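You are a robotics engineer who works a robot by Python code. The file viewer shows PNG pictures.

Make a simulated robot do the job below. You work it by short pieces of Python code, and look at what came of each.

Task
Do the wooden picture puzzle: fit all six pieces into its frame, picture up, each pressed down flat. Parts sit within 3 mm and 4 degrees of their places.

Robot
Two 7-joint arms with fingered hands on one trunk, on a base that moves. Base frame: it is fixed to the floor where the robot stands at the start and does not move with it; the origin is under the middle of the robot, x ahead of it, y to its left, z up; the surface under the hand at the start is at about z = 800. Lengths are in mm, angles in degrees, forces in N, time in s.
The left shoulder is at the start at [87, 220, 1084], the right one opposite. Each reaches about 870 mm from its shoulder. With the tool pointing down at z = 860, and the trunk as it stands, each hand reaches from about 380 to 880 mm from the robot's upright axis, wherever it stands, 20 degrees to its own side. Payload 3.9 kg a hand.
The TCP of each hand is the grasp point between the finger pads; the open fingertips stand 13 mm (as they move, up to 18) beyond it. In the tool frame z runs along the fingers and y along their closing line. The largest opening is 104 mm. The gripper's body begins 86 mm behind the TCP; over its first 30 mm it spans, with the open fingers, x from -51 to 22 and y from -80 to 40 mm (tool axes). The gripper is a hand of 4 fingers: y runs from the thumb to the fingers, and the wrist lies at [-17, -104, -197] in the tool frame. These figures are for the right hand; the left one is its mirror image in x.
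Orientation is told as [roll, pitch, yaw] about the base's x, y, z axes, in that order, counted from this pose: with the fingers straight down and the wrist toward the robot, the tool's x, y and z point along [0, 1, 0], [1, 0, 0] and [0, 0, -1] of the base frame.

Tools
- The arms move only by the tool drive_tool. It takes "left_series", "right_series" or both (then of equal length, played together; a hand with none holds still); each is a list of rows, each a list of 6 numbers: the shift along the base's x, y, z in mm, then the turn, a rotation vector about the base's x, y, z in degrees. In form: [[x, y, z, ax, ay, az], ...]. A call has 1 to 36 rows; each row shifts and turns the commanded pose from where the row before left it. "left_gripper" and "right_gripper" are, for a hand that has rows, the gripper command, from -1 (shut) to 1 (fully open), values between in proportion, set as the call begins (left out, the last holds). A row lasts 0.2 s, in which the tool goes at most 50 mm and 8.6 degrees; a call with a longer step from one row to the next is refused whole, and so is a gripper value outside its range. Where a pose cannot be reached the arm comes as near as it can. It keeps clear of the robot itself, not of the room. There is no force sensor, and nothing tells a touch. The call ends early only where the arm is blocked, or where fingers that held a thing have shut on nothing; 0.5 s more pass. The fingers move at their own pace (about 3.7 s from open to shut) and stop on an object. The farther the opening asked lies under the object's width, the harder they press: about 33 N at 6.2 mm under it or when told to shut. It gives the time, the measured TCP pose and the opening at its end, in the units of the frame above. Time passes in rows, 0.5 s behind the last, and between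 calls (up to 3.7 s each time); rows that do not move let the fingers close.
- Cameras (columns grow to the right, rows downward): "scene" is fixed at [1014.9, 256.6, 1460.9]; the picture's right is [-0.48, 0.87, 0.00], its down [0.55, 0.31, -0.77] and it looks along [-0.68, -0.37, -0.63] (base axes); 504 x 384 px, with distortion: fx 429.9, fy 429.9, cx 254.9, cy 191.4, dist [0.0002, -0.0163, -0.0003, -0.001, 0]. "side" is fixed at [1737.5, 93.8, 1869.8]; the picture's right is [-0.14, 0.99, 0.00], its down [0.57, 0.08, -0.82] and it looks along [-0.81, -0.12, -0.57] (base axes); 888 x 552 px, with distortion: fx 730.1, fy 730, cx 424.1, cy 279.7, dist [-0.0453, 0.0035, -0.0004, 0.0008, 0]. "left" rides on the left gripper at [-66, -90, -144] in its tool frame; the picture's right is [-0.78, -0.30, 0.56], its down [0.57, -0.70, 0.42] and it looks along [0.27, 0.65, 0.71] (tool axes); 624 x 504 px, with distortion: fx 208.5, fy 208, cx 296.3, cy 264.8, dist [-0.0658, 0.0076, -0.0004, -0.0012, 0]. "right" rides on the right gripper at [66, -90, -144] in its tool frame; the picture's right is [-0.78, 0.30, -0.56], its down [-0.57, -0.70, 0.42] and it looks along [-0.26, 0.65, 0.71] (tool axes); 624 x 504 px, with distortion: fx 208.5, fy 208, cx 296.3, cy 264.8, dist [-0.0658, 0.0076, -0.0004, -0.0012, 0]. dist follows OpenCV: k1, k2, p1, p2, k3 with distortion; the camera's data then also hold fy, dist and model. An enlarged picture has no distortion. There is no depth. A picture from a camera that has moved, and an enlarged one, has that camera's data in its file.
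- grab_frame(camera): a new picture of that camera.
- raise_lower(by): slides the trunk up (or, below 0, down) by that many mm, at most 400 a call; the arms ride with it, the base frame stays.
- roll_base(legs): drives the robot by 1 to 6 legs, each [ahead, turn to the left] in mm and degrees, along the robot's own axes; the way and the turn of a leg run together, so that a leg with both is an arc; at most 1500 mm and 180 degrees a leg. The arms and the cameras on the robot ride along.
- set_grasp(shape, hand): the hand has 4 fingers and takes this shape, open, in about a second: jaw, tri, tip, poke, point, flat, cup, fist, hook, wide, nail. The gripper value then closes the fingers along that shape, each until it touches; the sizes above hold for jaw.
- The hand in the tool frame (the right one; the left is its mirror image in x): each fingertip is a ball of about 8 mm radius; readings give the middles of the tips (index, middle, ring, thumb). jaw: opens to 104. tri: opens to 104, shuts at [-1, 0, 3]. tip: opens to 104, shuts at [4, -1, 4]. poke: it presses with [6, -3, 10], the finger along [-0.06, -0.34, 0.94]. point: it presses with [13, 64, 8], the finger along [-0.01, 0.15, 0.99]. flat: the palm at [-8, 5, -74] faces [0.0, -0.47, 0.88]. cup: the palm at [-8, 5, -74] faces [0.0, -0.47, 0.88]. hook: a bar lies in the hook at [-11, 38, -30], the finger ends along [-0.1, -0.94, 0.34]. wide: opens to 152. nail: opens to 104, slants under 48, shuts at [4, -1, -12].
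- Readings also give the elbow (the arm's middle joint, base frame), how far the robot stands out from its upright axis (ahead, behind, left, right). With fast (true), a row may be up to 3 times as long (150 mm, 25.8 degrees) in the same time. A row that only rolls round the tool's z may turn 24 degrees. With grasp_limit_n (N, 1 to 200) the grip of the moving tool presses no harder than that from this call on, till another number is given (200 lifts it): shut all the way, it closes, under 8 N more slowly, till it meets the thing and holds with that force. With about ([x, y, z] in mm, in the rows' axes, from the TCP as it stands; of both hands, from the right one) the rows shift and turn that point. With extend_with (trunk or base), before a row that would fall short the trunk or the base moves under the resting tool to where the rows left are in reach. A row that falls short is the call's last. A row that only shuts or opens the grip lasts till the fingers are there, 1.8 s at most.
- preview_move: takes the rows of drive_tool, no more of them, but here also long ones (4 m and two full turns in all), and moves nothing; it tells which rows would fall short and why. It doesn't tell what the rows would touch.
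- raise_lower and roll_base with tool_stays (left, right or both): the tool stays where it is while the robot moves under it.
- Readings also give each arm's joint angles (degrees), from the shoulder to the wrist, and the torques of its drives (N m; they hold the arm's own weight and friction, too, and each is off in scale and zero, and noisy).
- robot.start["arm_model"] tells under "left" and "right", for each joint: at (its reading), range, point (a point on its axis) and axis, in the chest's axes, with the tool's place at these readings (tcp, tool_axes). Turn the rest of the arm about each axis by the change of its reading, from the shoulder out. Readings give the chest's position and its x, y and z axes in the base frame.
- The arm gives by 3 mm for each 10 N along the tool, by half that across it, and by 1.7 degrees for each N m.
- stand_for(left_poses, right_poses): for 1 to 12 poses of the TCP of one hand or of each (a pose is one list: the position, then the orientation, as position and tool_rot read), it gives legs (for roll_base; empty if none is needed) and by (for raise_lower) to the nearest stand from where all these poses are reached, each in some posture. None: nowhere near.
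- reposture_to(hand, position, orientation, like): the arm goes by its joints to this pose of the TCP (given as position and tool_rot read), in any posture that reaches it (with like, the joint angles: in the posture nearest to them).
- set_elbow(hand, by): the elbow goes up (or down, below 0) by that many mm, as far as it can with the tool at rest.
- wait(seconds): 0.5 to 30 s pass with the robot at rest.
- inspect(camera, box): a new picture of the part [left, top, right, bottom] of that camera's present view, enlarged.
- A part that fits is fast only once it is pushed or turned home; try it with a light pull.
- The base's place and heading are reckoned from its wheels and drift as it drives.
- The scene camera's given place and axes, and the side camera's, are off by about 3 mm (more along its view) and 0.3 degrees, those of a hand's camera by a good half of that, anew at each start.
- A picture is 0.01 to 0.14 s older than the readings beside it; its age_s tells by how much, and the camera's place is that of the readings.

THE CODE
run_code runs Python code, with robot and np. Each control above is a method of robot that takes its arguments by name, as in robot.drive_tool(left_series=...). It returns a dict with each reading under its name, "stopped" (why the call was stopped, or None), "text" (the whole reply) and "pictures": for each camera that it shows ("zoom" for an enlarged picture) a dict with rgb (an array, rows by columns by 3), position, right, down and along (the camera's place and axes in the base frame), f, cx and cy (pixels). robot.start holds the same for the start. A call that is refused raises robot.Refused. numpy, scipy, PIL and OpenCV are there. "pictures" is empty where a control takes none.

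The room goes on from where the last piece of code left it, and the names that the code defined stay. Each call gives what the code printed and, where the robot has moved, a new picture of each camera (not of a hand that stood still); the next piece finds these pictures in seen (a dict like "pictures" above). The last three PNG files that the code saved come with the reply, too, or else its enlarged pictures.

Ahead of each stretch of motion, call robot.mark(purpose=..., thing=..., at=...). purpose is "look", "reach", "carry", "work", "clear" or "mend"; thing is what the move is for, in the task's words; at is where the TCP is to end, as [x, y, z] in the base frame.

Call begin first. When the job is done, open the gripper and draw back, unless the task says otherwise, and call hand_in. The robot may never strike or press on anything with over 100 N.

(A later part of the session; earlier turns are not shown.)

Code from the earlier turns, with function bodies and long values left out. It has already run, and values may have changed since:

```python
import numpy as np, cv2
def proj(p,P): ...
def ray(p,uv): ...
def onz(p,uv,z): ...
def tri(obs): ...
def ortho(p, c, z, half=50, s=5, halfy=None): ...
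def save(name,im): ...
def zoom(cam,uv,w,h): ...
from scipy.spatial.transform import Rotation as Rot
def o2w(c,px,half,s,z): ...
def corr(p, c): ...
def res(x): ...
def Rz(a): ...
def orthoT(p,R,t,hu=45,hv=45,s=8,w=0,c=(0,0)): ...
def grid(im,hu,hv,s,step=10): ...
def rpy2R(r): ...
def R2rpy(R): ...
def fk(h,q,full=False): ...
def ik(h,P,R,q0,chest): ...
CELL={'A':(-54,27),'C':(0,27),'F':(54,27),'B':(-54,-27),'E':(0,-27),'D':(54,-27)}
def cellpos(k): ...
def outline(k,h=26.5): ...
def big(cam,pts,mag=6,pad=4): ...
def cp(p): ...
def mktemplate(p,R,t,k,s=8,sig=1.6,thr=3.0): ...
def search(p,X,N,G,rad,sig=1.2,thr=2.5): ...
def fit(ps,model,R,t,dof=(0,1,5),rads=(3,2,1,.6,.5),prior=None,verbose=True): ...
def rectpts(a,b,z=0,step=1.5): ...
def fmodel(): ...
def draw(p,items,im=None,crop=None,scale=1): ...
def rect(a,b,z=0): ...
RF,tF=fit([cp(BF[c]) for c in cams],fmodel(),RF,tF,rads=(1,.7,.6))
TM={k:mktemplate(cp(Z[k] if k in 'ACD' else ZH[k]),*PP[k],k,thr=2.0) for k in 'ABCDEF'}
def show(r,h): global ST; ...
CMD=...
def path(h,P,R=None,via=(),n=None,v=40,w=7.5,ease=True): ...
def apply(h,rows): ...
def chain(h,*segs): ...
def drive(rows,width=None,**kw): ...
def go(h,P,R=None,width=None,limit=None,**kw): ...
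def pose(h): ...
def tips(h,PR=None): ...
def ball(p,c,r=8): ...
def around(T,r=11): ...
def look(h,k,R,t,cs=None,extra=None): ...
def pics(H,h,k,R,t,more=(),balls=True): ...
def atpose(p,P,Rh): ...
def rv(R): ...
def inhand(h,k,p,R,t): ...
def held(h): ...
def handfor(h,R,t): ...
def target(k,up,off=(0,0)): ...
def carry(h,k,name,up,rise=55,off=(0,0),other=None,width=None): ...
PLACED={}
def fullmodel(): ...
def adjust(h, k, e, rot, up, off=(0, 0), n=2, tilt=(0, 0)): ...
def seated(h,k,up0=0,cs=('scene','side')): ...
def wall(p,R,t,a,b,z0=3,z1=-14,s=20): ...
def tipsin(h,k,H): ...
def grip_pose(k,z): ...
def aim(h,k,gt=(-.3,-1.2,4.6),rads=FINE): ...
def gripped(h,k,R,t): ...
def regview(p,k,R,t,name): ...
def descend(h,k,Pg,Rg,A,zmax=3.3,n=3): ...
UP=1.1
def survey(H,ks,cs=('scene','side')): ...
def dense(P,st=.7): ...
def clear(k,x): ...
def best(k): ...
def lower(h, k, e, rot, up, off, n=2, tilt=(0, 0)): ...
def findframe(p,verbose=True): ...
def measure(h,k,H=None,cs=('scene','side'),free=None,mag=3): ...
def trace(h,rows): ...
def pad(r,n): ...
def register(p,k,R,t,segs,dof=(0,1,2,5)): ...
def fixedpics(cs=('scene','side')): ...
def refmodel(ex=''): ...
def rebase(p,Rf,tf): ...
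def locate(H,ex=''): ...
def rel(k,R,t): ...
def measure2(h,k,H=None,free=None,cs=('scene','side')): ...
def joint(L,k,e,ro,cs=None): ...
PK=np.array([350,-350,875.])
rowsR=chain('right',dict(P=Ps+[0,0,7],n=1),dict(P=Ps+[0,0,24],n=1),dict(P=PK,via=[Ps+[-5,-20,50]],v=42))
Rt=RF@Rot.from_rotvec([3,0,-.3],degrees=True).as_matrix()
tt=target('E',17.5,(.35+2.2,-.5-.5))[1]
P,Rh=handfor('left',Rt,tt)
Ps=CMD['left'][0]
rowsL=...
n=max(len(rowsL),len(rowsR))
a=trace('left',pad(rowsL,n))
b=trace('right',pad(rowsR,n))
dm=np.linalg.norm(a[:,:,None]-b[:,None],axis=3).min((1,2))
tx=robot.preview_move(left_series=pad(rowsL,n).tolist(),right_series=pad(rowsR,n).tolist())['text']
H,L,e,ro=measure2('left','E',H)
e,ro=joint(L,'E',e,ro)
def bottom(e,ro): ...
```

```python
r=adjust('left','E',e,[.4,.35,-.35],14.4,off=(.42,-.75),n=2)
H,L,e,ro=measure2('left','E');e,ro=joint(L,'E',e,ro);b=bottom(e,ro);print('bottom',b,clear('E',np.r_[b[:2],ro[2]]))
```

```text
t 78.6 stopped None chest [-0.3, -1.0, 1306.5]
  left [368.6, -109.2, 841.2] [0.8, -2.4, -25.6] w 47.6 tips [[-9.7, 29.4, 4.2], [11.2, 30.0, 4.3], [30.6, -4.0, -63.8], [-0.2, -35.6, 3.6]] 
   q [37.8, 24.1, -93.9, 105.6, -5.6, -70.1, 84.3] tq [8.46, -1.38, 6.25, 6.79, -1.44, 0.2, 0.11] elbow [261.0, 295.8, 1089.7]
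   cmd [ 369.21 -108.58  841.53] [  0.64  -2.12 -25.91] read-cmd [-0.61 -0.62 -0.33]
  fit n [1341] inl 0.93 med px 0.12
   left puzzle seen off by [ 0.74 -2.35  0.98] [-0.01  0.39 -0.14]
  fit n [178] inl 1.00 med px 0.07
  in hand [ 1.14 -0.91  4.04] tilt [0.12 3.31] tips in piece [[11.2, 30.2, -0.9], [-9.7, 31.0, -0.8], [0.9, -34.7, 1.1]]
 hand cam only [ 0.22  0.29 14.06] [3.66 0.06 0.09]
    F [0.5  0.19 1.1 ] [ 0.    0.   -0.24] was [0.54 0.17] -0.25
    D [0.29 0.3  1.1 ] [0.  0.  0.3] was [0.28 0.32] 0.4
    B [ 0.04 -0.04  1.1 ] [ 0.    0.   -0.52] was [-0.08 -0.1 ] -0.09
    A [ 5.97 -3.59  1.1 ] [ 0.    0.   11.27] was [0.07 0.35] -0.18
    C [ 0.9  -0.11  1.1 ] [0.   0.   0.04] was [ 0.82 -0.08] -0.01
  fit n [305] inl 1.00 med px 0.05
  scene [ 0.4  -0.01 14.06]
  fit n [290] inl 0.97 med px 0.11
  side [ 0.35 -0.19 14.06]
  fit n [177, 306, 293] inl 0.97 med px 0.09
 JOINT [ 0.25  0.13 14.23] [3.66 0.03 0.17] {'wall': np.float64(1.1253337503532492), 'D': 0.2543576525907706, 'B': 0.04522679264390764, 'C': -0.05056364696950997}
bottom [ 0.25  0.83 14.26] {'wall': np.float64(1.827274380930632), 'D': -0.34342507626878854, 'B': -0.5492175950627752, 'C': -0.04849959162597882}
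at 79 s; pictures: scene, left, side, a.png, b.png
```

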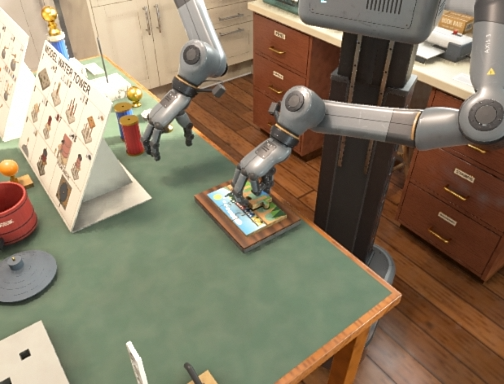

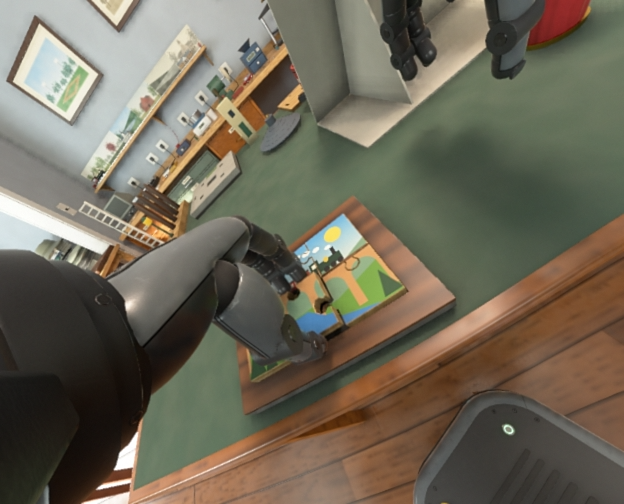

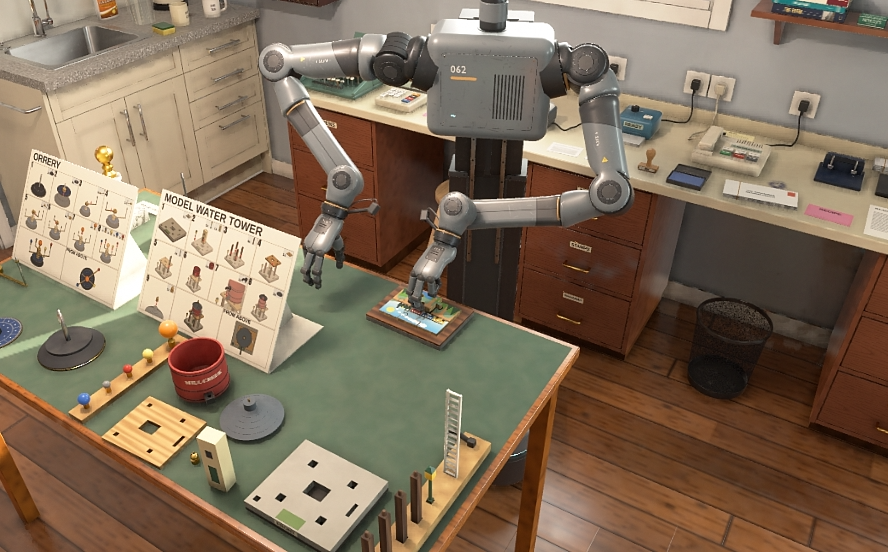

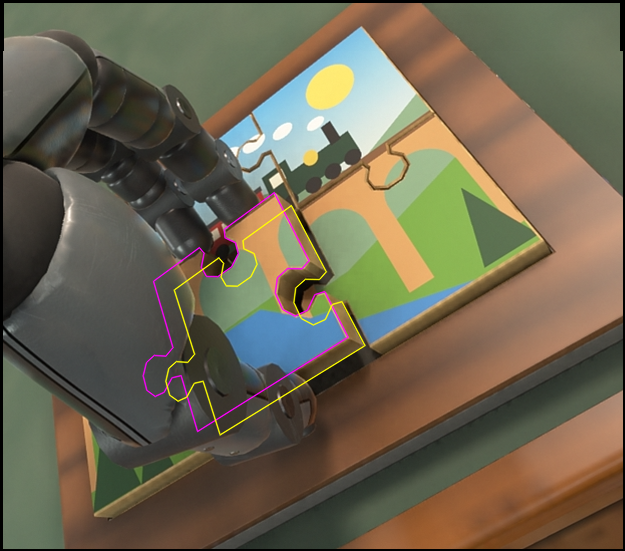

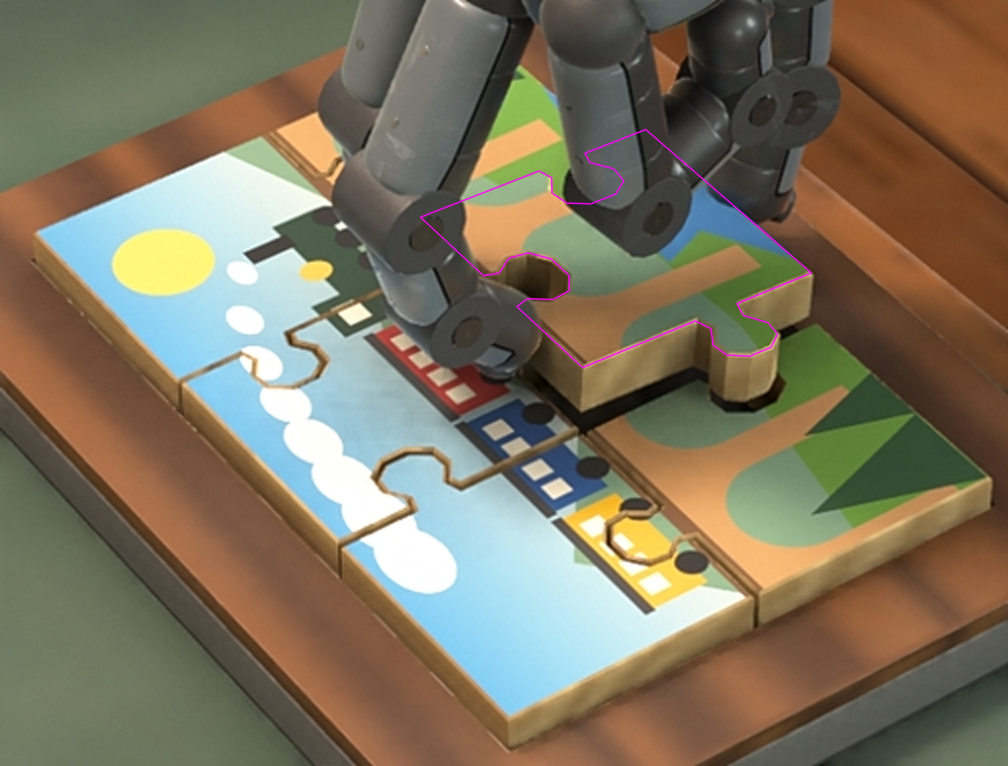

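```python
def mE():
    global H,L,e,ro,b
    H,L,e,ro=measure2('left','E');e,ro=joint(L,'E',e,ro);b=bottom(e,ro);print('bottom',b,clear('E',np.r_[b[:2],ro[2]]))
r=go('left',CMD['left'][0]+RF@[.1,-.6,-1.5],n=1);mE()
```

```text
t 79.1 stopped None chest [-0.3, -0.9, 1306.5]
  left [367.6, -107.6, 839.8] [0.7, -2.4, -25.8] w 47.6 tips [[-9.7, 29.4, 4.2], [11.2, 30.0, 4.3], [30.6, -4.0, -63.8], [-0.2, -35.6, 3.6]] 
   q [37.7, 24.3, -94.0, 105.5, -5.7, -69.8, 84.3] tq [7.74, -0.62, 5.83, 6.77, -1.57, 0.23, 0.15] elbow [258.7, 298.0, 1092.5]
   cmd [ 368.63 -108.41  840.03] [  0.64  -2.12 -25.91] read-cmd [-1.03  0.81 -0.23]
  fit n [1334] inl 0.95 med px 0.11
   left puzzle seen off by [-0.31 -3.2   0.62] [ 0.01  0.4  -0.11]
  fit n [177] inl 1.00 med px 0.07
  in hand [ 1.1  -0.99  3.89] tilt [0.14 3.23] tips in piece [[11.2, 30.2, -1.0], [-9.7, 31.1, -0.9], [0.8, -34.6, 0.9]]
 hand cam only [-0.88  0.2  13.07] [3.6  0.03 0.09]
    F [0.51 0.19 1.1 ] [ 0.    0.   -0.25] was [0.54 0.17] -0.25
    D [0.29 0.3  1.1 ] [0.  0.  0.3] was [0.28 0.32] 0.4
    B [ 0.04 -0.06  1.1 ] [ 0.    0.   -0.53] was [-0.08 -0.1 ] -0.09
    A [ 4.13 -6.68  1.1 ] [ 0.    0.   15.78] was [0.07 0.35] -0.18
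    C [ 0.86 -0.1   1.1 ] [0.   0.   0.12] was [ 0.82 -0.08] -0.01
  fit n [307] inl 1.00 med px 0.07
  scene [-0.58  0.02 13.07]
  fit n [290] inl 0.97 med px 0.10
  side [-0.72 -0.16 13.07]
  fit n [177, 305, 291] inl 0.99 med px 0.11
 JOINT [-0.79  0.08 13.26] [3.73 0.   0.09] {'wall': np.float64(1.1188247228504409), 'D': -0.24341745061243286, 'B': 0.20656625637636739, 'C': -0.9407688983738739}
bottom [-0.79  0.8  13.29] {'wall': np.float64(1.834888757950651), 'D': -0.8499142344415306, 'B': -0.19361480951775709, 'C': -0.9600432408497142}
at 79 s; pictures: scene, side, a.png, b.png
```

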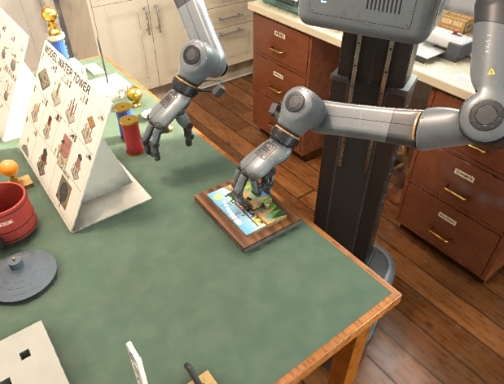

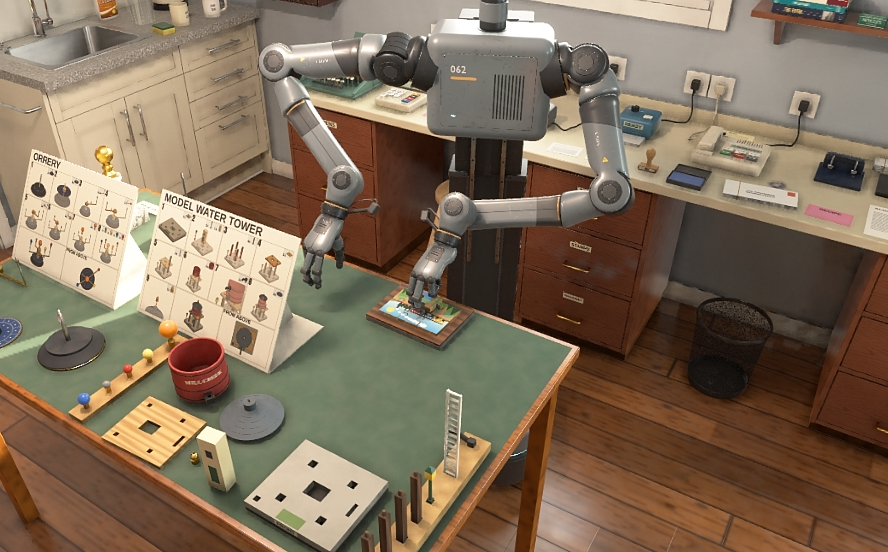

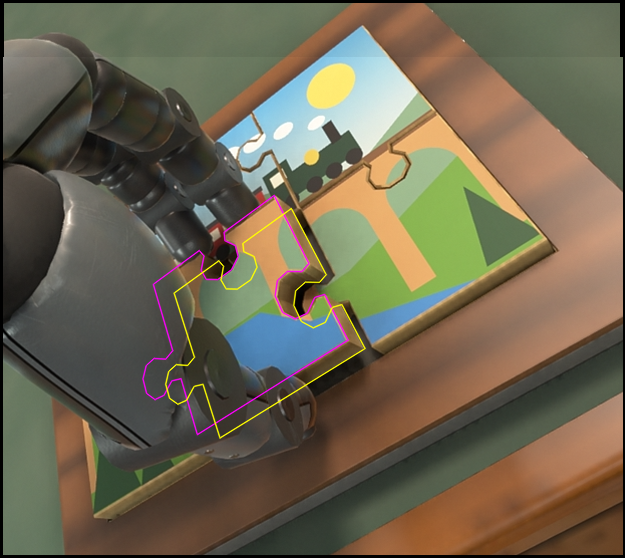

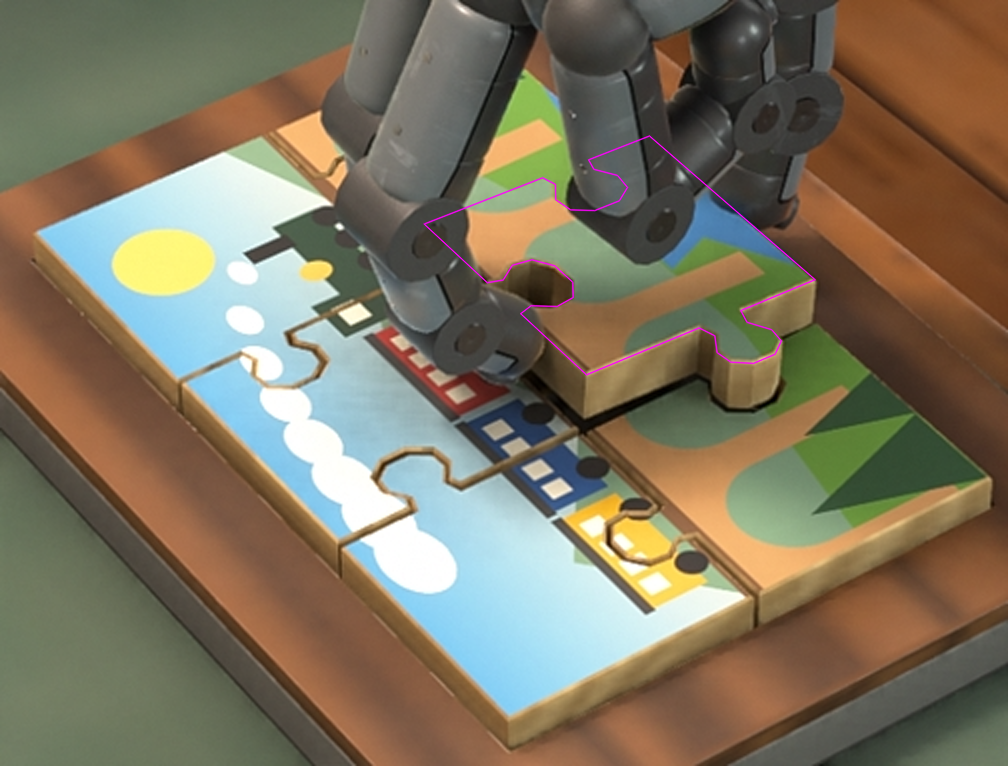

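```python
r=go('left',CMD['left'][0]+RF@[.8,-.55,-1.2],n=1);mE()
```

```text
t 79.8 stopped None chest [-0.3, -0.9, 1306.5]
  left [368.3, -107.8, 837.6] [0.8, -2.3, -25.7] w 47.6 tips [[-9.7, 29.4, 4.2], [11.2, 30.0, 4.3], [30.6, -4.0, -63.8], [-0.2, -35.6, 3.6]] 
   q [37.6, 24.1, -94.1, 105.2, -5.9, -69.8, 84.5] tq [7.92, -1.45, 5.79, 6.88, -1.52, 0.17, 0.1] elbow [257.9, 296.2, 1091.2]
   cmd [ 367.79 -108.9   838.83] [  0.64  -2.12 -25.91] read-cmd [ 0.51  1.1  -1.23]
  fit n [1343] inl 0.93 med px 0.11
   left puzzle seen off by [ 0.08 -3.13  0.95] [-0.03  0.36 -0.15]
  fit n [177] inl 1.00 med px 0.06
  in hand [ 1.18 -0.89  4.1 ] tilt [0.07 3.31] tips in piece [[11.3, 30.1, -0.9], [-9.6, 31.0, -0.7], [0.9, -34.7, 1.2]]
 hand cam only [ 0.09 -0.54 11.36] [3.62 0.11 0.13]
    F [0.5  0.19 1.1 ] [ 0.    0.   -0.24] was [0.54 0.17] -0.25
    D [0.29 0.3  1.1 ] [0.   0.   0.31] was [0.28 0.32] 0.4
    B [-0.01 -0.11  1.1 ] [ 0.    0.   -0.46] was [-0.08 -0.1 ] -0.09
    C [ 0.91 -0.1   1.1 ] [ 0.  0. -0.] was [ 0.82 -0.08] -0.01
  fit n [306] inl 1.00 med px 0.07
  scene [ 0.33 -0.84 11.36]
  fit n [290] inl 0.97 med px 0.10
  side [ 0.26 -1.04 11.36]
  fit n [176, 306, 292] inl 0.98 med px 0.09
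 JOINT [ 0.16 -0.72 11.56] [3.66 0.02 0.17] {'wall': np.float64(0.27640203424451215), 'D': -0.3527074477760899, 'B': -0.35715135048544655, 'C': -0.5815195264959452}
bottom [ 0.15 -0.02 11.58] {'wall': np.float64(0.9786530635976263), 'D': 0.24447551153572966, 'B': 0.22454749610336439, 'C': -0.2161046459654751}
at 80 s; pictures: scene, side, a.png, b.png
```

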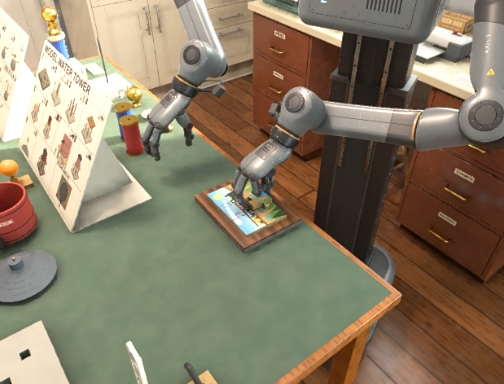

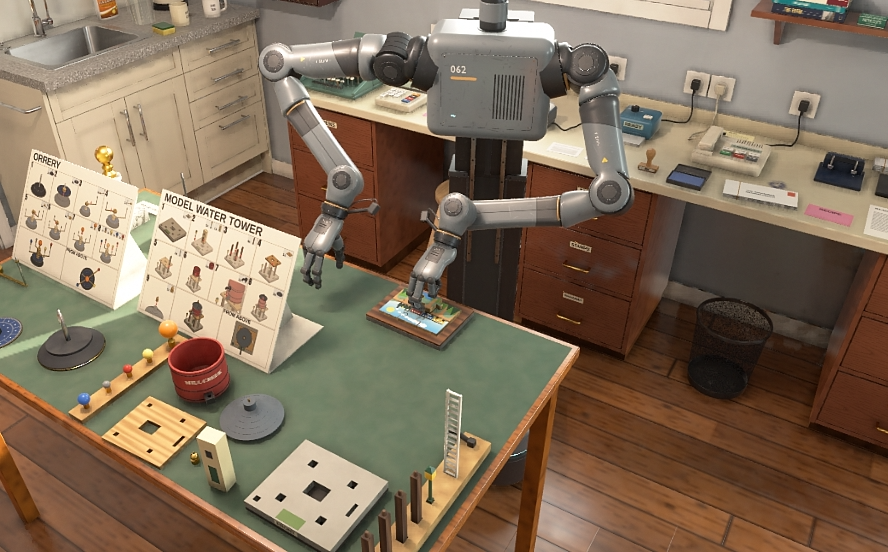

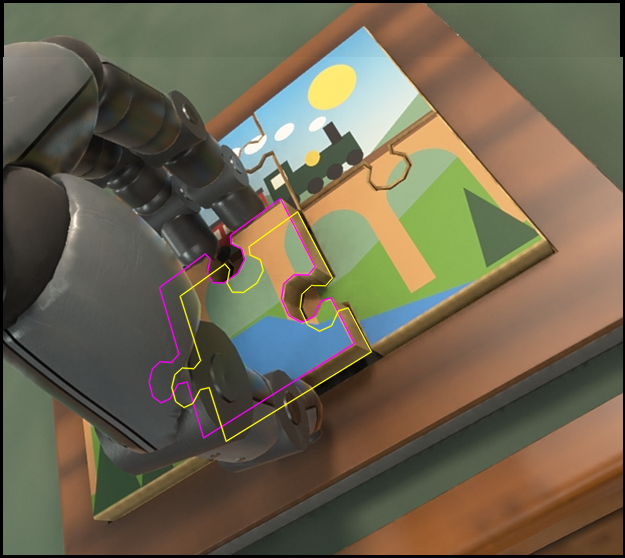

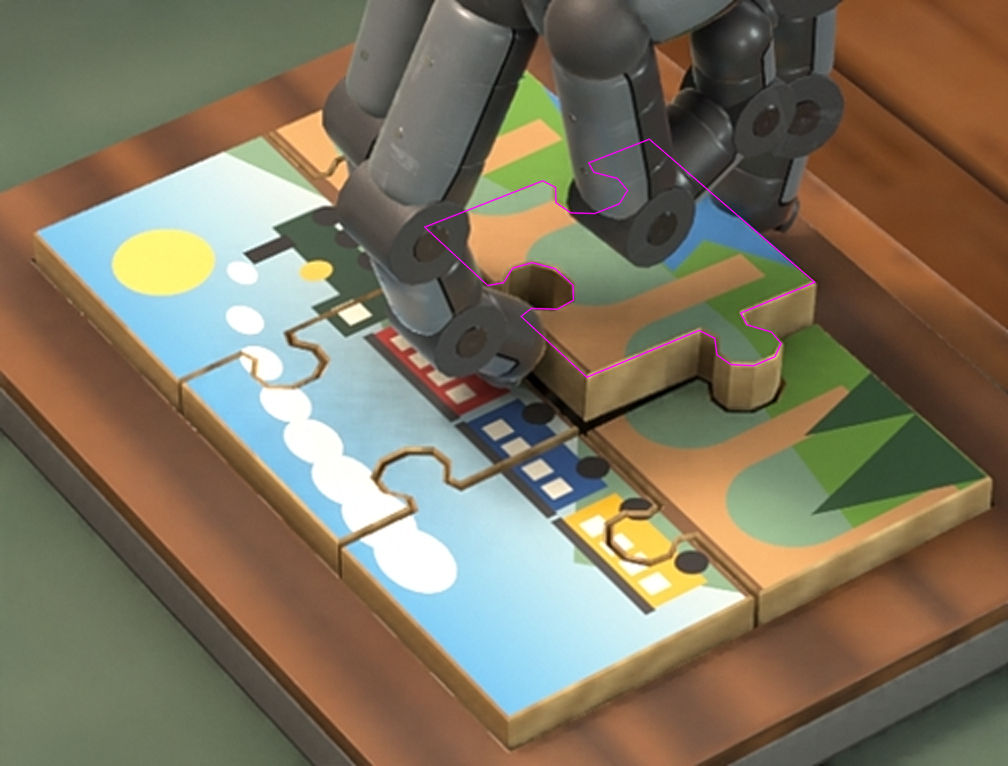

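```python
r=go('left',CMD['left'][0]+RF@[.35,0,-2.5],n=1);mE()
if abs(b[0]-.4)<.6 and abs(b[1]-.1)<.7 and e[2]<10.2:
    robot.mark(purpose='clear',thing='puzzle piece with the river',at=(CMD['left'][0]+[0,0,10]).round(1).tolist())
    r=drive({'left':np.zeros((1,6))},{'left':60})
    H,L,e,ro=measure2('left','E',free=1.1);e,ro=joint(L,'E',e,ro)
```

```text
t 80.5 stopped None chest [-0.3, -0.8, 1306.5]
  left [367.4, -107.7, 835.9] [0.8, -2.3, -25.7] w 47.6 tips [[-9.7, 29.4, 4.2], [11.2, 30.0, 4.3], [30.6, -4.0, -63.8], [-0.2, -35.6, 3.6]] 
   q [37.5, 24.0, -94.1, 104.9, -6.1, -69.6, 84.5] tq [7.54, -1.17, 5.96, 6.58, -1.52, 0.18, 0.12] elbow [254.1, 293.1, 1091.0]
   cmd [ 367.64 -109.22  836.33] [  0.64  -2.12 -25.91] read-cmd [-0.24  1.52 -0.43]
  fit n [1333] inl 0.95 med px 0.11
   left puzzle seen off by [-0.15 -3.3   0.03] [ 0.01  0.36 -0.12]
  fit n [178] inl 0.99 med px 0.06
  in hand [ 1.13 -0.98  3.98] tilt [0.13 3.25] tips in piece [[11.2, 30.2, -1.0], [-9.7, 31.1, -0.8], [0.9, -34.6, 1.0]]
 hand cam only [ 0.21 -0.5   9.89] [3.57 0.01 0.07]
    F [0.5  0.19 1.1 ] [ 0.    0.   -0.23] was [0.54 0.17] -0.25
    D [0.3 0.3 1.1] [0.   0.   0.28] was [0.28 0.32] 0.4
    B [ 0.   -0.21  1.1 ] [ 0.    0.   -0.51] was [-0.08 -0.1 ] -0.09
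    C [ 0.91 -0.08  1.1 ] [ 0.    0.   -0.06] was [ 0.82 -0.08] -0.01
  fit n [308] inl 0.99 med px 0.08
  scene [ 0.37 -0.64  9.89]
  fit n [296] inl 0.96 med px 0.11
  side [ 0.32 -0.82  9.89]
  fit n [177, 306, 296] inl 0.98 med px 0.08
 JOINT [ 0.26 -0.6  10.01] [3.75 0.   0.11] {'wall': np.float64(0.42526388329905274), 'D': -0.2195577892622751, 'B': -0.2752992602471509, 'C': -0.413975919388212}
bottom [ 0.25  0.12 10.04] {'wall': np.float64(1.1444028466759733), 'D': 0.2781753958850037, 'B': 0.024715625927969474, 'C': -0.03635776443775895}
t 81.9 stopped None chest [-0.3, -0.9, 1306.5]
  left [367.4, -107.9, 835.9] [0.8, -2.3, -25.7] w 61.8 tips [[-10.0, 37.7, 3.6], [11.0, 38.3, 4.2], [30.0, -6.9, -54.7], [-0.4, -39.4, 2.4]] 
   q [37.5, 24.0, -94.1, 104.9, -6.1, -69.6, 84.5] tq [8.03, -0.75, 5.89, 6.84, -1.45, 0.1, 0.11] elbow [254.1, 293.1, 1091.0]
   cmd [ 367.64 -109.22  836.33] [  0.64  -2.12 -25.91] read-cmd [-0.24  1.32 -0.43]
  fit n [1498] inl 0.96 med px 0.11
   left puzzle seen off by [-0.1  -3.01 -0.13] [-0.2   0.34 -0.23]
  fit n [227] inl 0.98 med px 0.06
 hand cam only [0.68 0.23 1.24] [-0.26  0.09 -0.27]
    F [0.54 0.2  1.1 ] [ 0.    0.   -0.22] was [0.54 0.17] -0.25
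    D [0.25 0.3  1.1 ] [0.   0.   0.57] was [0.28 0.32] 0.4
    B [-0.03  0.    1.1 ] [ 0.    0.   -0.13] was [-0.08 -0.1 ] -0.09
    A [-3.38 12.99  1.1 ] [  0.     0.   -29.98] was [0.07 0.35] -0.18
    C [ 0.84 -0.06  1.1 ] [ 0.    0.   -0.03] was [ 0.82 -0.08] -0.01
  fit n [323] inl 0.99 med px 0.12
  scene [0.35 0.44 1.24]
  fit n [322] inl 0.95 med px 0.11
  side [0.37 0.38 1.24]
  fit n [224, 325, 316] inl 0.96 med px 0.12
 JOINT [0.56 0.26 1.07] [-0.09 -0.05 -0.28] {'wall': np.float64(1.2136119854274128), 'D': 0.4007827244165362, 'B': -0.44215844309472274, 'C': 0.4200493048215298}
at 82 s; pictures: scene, left, side, a.png, b.png
```

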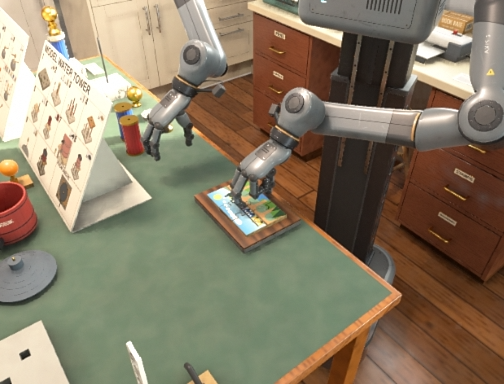

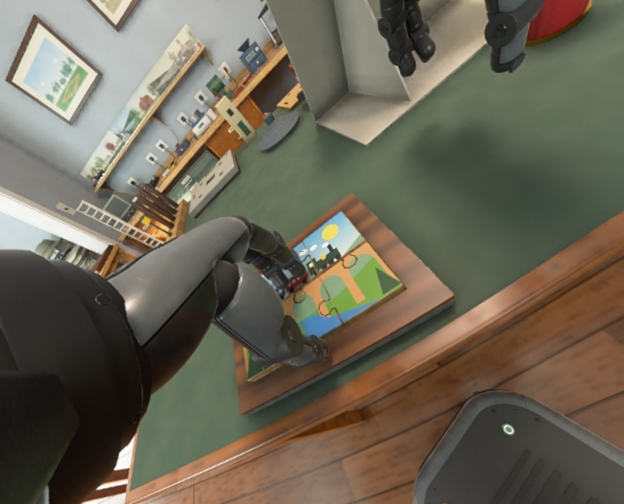

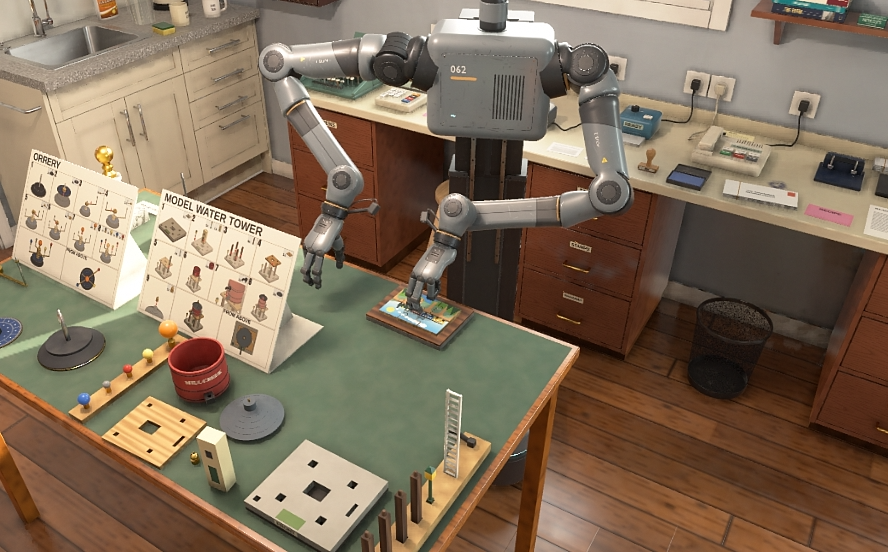

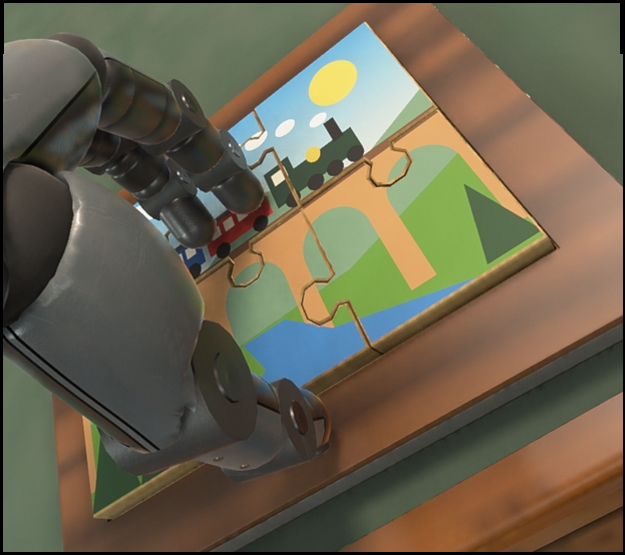

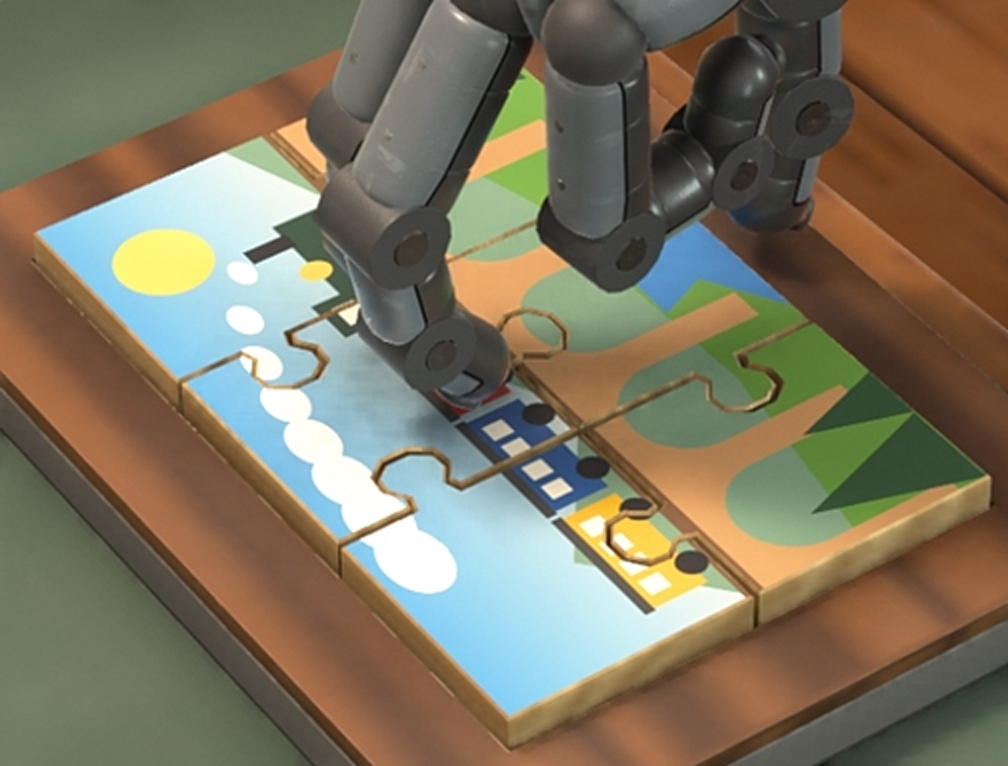

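```python
PLACED['E']=(Rz(-.28),np.r_[np.add(CELL['E'],(.56,.26)),6+UP])
RP=RF@Rot.from_rotvec([.7,0,0],degrees=True).as_matrix()@RF.T@rpy2R([0,0,-25.3])
def over(u,z): P=tF+RF@[u,0,0]+[0,-3,0];P[2]=z;return P
robot.mark(purpose='work',thing='middle puzzle pieces, pressed down flat',at=over(0,832).round(1).tolist())
Ps=CMD['left'][0]
r=drive({'left':chain('left',dict(P=Ps+[0,0,11],n=1))})
r=drive({'left':chain('left',dict(P=over(0,844),R=RP,n=3))},{'left':39})
tq0=np.array(r['left_joint torques'])
def force(h,r,tq0):
    q=np.array(r[h+'_joint angles']);p0,R_=fk(h,q);J=[]
    for i in range(7):
        p1,R1=fk(h,q+np.eye(7)[i]*.1);J.append(np.r_[(p1-p0)/1000,Rot.from_matrix(R1@R_.T).as_rotvec()]/np.radians(.1))
    w=1/np.array([.5,.5,.4,.4,.08,.08,.04]);x=np.linalg.lstsq(np.array(J)*w[:,None],-(np.array(r[h+'_joint torques'])-tq0)*w,rcond=None)[0]
    print('  force on hand (u,v,z)',RF.T@x[:3],'moment',RF.T@x[3:])
r=go('left',over(0,832),n=3);force('left',r,tq0)
H=fixedpics();H['left']=big('left',rect(104,77,0)@RF.T+tF,mag=3);save('a.png',H['left']['rgb']);save('b.png',draw(cp(H['scene']),[],scale=2));save('c.png',H['side']['rgb'])
```

```text
t 82.5 stopped None chest [-0.1, -0.9, 1305.8]
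  left [367.8, -108.1, 846.6] [0.7, -2.5, -25.7] w 61.9 tips [[-10.0, 37.7, 3.6], [11.0, 38.3, 4.2], [30.0, -6.4, -54.7], [-0.4, -39.4, 2.4]] 
   q [38.8, 24.6, -94.1, 106.8, -4.9, -70.8, 84.5] tq [8.07, -0.75, 6.23, 6.76, -1.38, 0.08, 0.06] elbow [264.8, 294.7, 1094.4]
   cmd [ 367.64 -109.22  847.33] [  0.64  -2.12 -25.91] read-cmd [ 0.16  1.12 -0.73]
t 83.6 stopped None chest [-0.3, -0.9, 1305.8]
  left [392.6, -117.9, 842.6] [0.1, -0.8, -25.2] w 41.1 tips [[-9.3, 26.5, 3.3], [10.7, 28.8, 3.5], [30.0, -6.4, -54.7], [0.1, -26.9, 2.5]] 
   q [40.3, 22.4, -91.3, 102.4, 0.2, -68.5, 82.2] tq [8.82, -1.23, 6.34, 6.68, -1.53, 0.08, 0.17] elbow [267.3, 284.0, 1096.9]
   cmd [ 392.41 -119.04  844.  ] [  0.   -0.7 -25.3] read-cmd [ 0.19  1.14 -1.4 ]
t 84.5 stopped None chest [-1.6, -0.3, 1304.7]
  left [391.0, -118.9, 836.7] [0.0, -0.7, -25.3] w 39.8 tips [[-8.6, 26.7, 4.3], [11.2, 27.2, 2.9], [30.0, -6.4, -54.7], [1.1, -27.6, 1.9]] 
   q [39.8, 21.9, -91.5, 101.1, -0.2, -67.5, 82.3] tq [6.61, 0.24, 3.3, 3.96, -0.21, 0.06, -0.01] elbow [270.8, 280.7, 1094.1]
   cmd [ 392.41 -119.04  832.  ] [  0.   -0.7 -25.3] read-cmd [-1.41  0.14  4.7 ]
  force on hand (u,v,z) [-1.23 -1.9  10.22] moment [ 0.22 -0.09  0.11]
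at 84 s; pictures: scene, left, side, a.png, b.png, c.png
```

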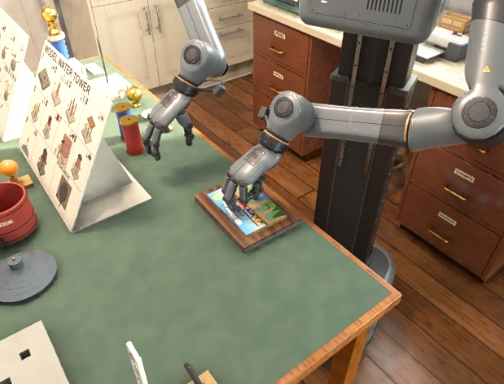

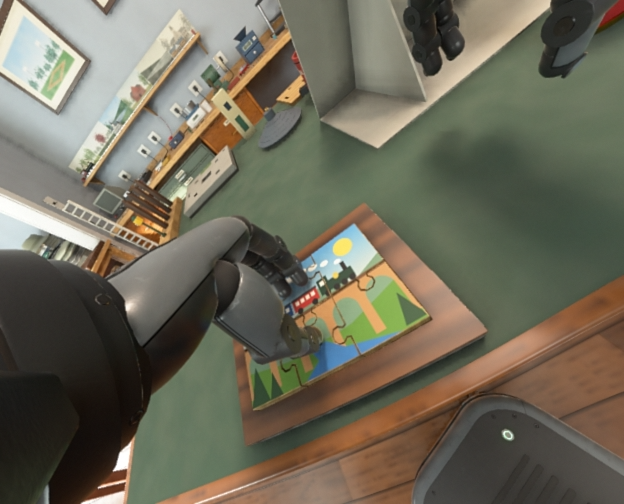

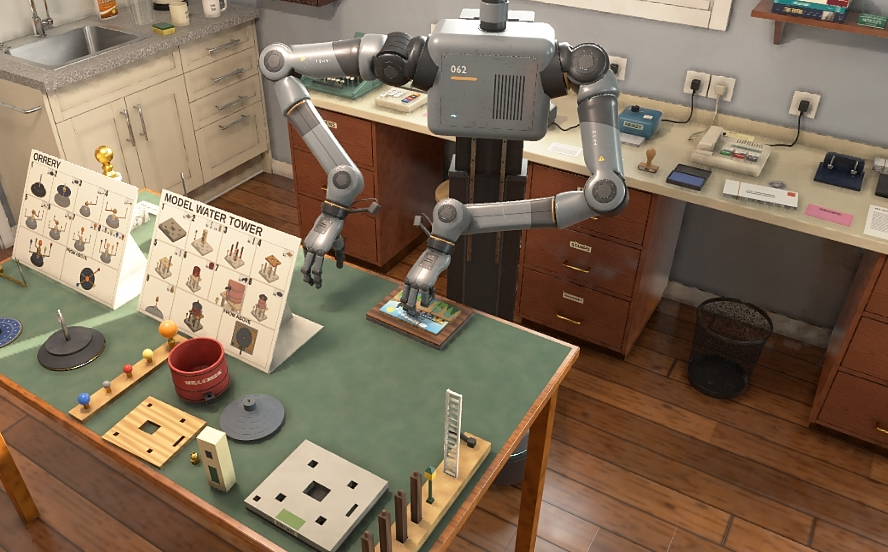

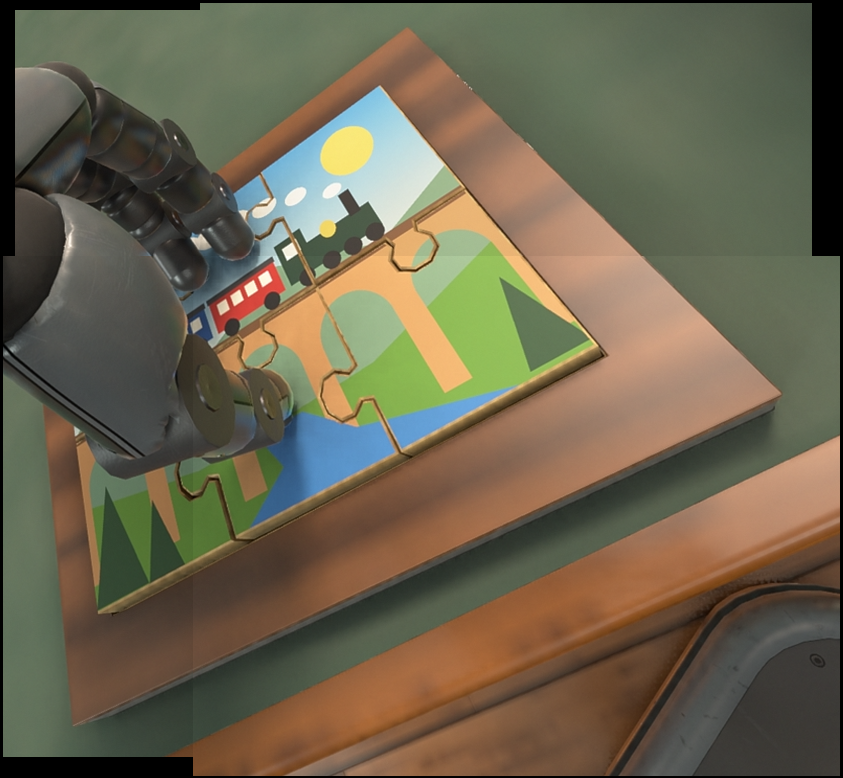

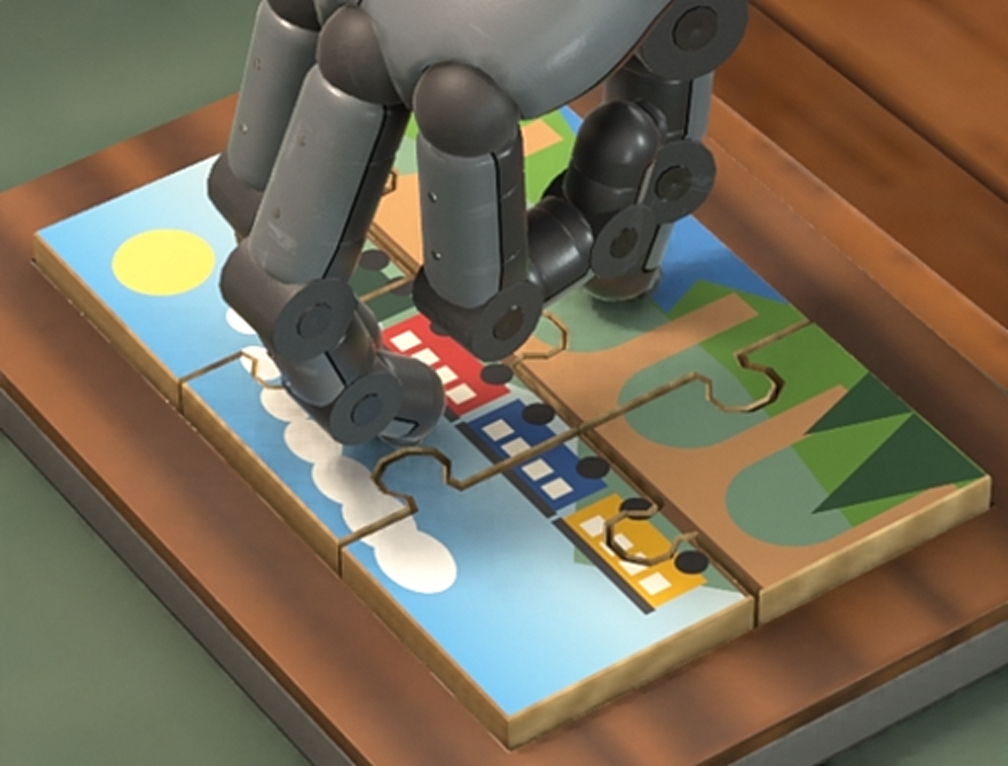

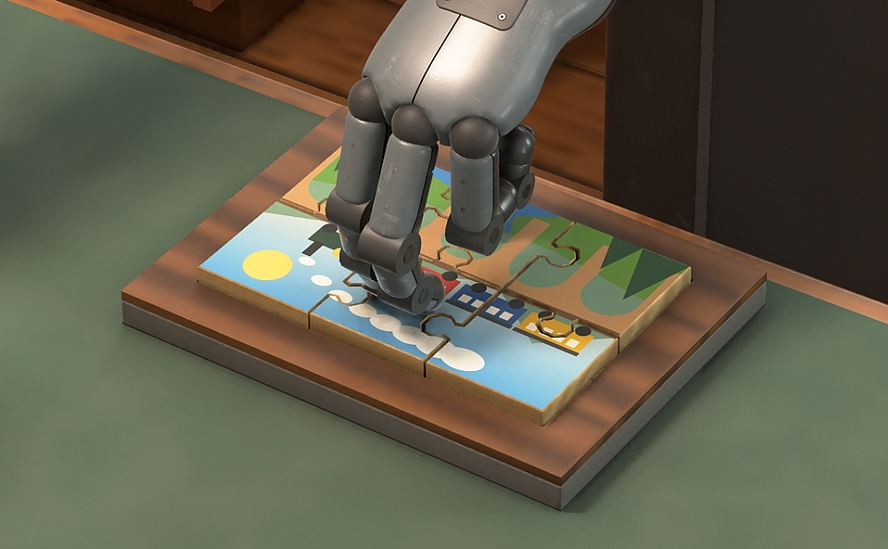

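```python
RP=RF@Rot.from_rotvec([2.2,0,0],degrees=True).as_matrix()@RF.T@rpy2R([0,0,-25.3])
r=go('left',over(0,827.5),RP,n=2);force('left',r,tq0)
H=fixedpics();H['left']=big('left',rect(104,77,0)@RF.T+tF,mag=3);L=locate(H)
for j in 'ACFBED':
    cs=['scene','side']+(['left'] if j!='A' else [])
    print(j,*rel(j,*fit([L[c][0] for c in cs],TM[j],RF@PLACED[j][0],tF+RF@PLACED[j][1],dof=range(6),rads=(1.5,1,.6,.4),verbose=False)))
save('b.png',draw(cp(H['scene']),[],scale=2))
```

```text
t 85.3 stopped None chest [-2.1, 0.1, 1304.6]
  left [391.1, -119.1, 837.6] [-0.1, -1.6, -25.2] w 39.8 tips [[-8.6, 26.7, 4.3], [11.2, 27.2, 2.9], [30.0, -6.4, -54.7], [1.8, -28.1, 3.1]] 
   q [39.4, 21.8, -91.7, 101.0, -1.7, -67.4, 82.9] tq [2.94, 1.3, -0.03, 2.03, 0.98, 0.35, 0.06] elbow [265.1, 280.2, 1091.7]
   cmd [ 392.41 -119.04  827.5 ] [  0.01  -2.2  -25.3 ] read-cmd [-1.31 -0.06 10.1 ]
  force on hand (u,v,z) [-2.11 -0.01 20.43] moment [-0.49  0.25  0.16]
  fit n [2176] inl 0.97 med px 0.13
   left puzzle seen off by [  1.36  -1.92 -10.05] [-0.34 -0.76 -0.21]
A [-0.19  0.6   1.43] [-0.03  0.   -0.27]
C [ 0.77 -0.08  1.12] [ 0.14  0.02 -0.  ]
F [0.52 0.18 1.1 ] [-0.15 -0.04 -0.23]
B [-0.02  0.03  1.17] [-0.1   0.02  0.01]
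E [0.59 0.27 1.03] [ 0.03  0.15 -0.27]
D [0.23 0.28 1.12] [0.19 0.29 0.67]
at 85 s; pictures: scene, side, b.png
```

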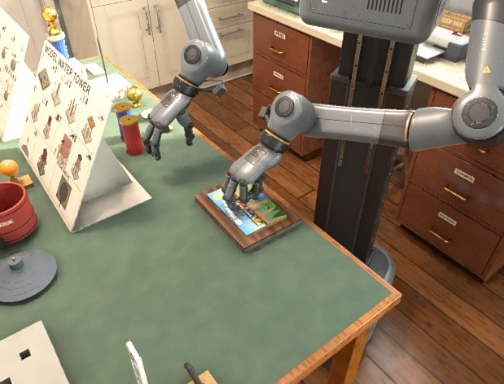

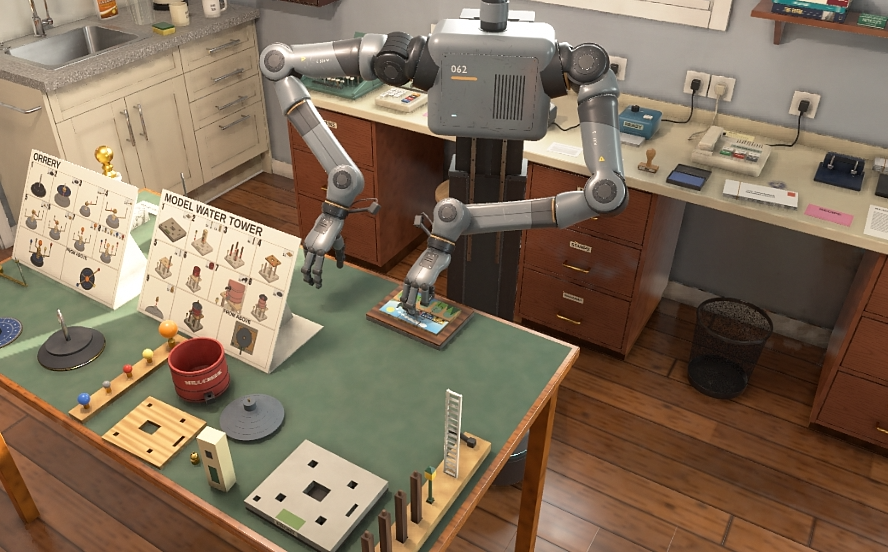

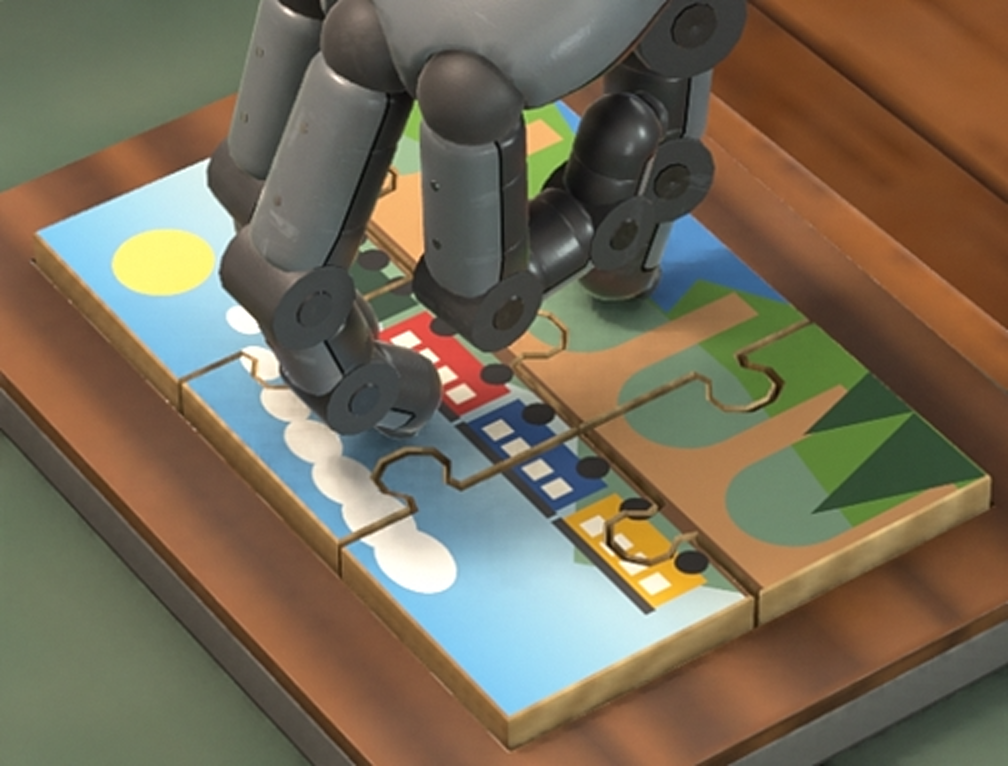

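```python
RP=RF@Rot.from_rotvec([1.3,0,0],degrees=True).as_matrix()@RF.T@rpy2R([0,0,-25.3])
def press(u0,u1,name):
    rows=chain('left',dict(P=over(u0,842),n=1),dict(P=over(u1,843),R=RP,via=[over(u0,854),over(u1,854)],n=4,ease=False),dict(P=over(u1,828),n=4,ease=False))
    tx=robot.preview_move(left_series=rows.tolist())['text'];print(tx)
    if 'every row' in tx:
        robot.mark(purpose='work',thing=name,at=over(u1,837).round(1).tolist())
        r=drive({'left':rows});force('left',r,tq0)
        save('b.png',draw(cp(fixedpics(('scene',))['scene']),[],scale=2))
press(0,52,'right puzzle pieces, pressed down flat')
```

```text
every row is in reach
left fingertips at the last pose, as now bent (base frame): [[391.0, -185.0, 825.0], [399.0, -167.0, 826.0], [375.0, -135.0, 882.0], [345.0, -151.0, 824.0]]
t 87.4 stopped None chest [-1.5, 0.5, 1306.9]
  left [368.3, -167.0, 837.4] [-0.2, -0.9, -25.1] w 39.8 tips [[-8.6, 26.7, 4.3], [11.2, 27.2, 2.9], [30.0, -6.4, -54.7], [0.5, -28.1, 3.3]] 
   q [40.0, 12.8, -93.2, 95.3, -0.7, -70.7, 84.5] tq [4.7, 0.52, 0.73, 1.29, 0.43, -0.24, -0.11] elbow [267.0, 237.2, 1086.8]
   cmd [ 370.33 -166.12  828.  ] [  0.   -1.3 -25.3] read-cmd [-2.03 -0.88  9.4 ]
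  force on hand (u,v,z) [-8.75 -4.43 21.34] moment [-0.26 -1.66 -0.76]
at 87 s; pictures: scene, left, side, b.png
```

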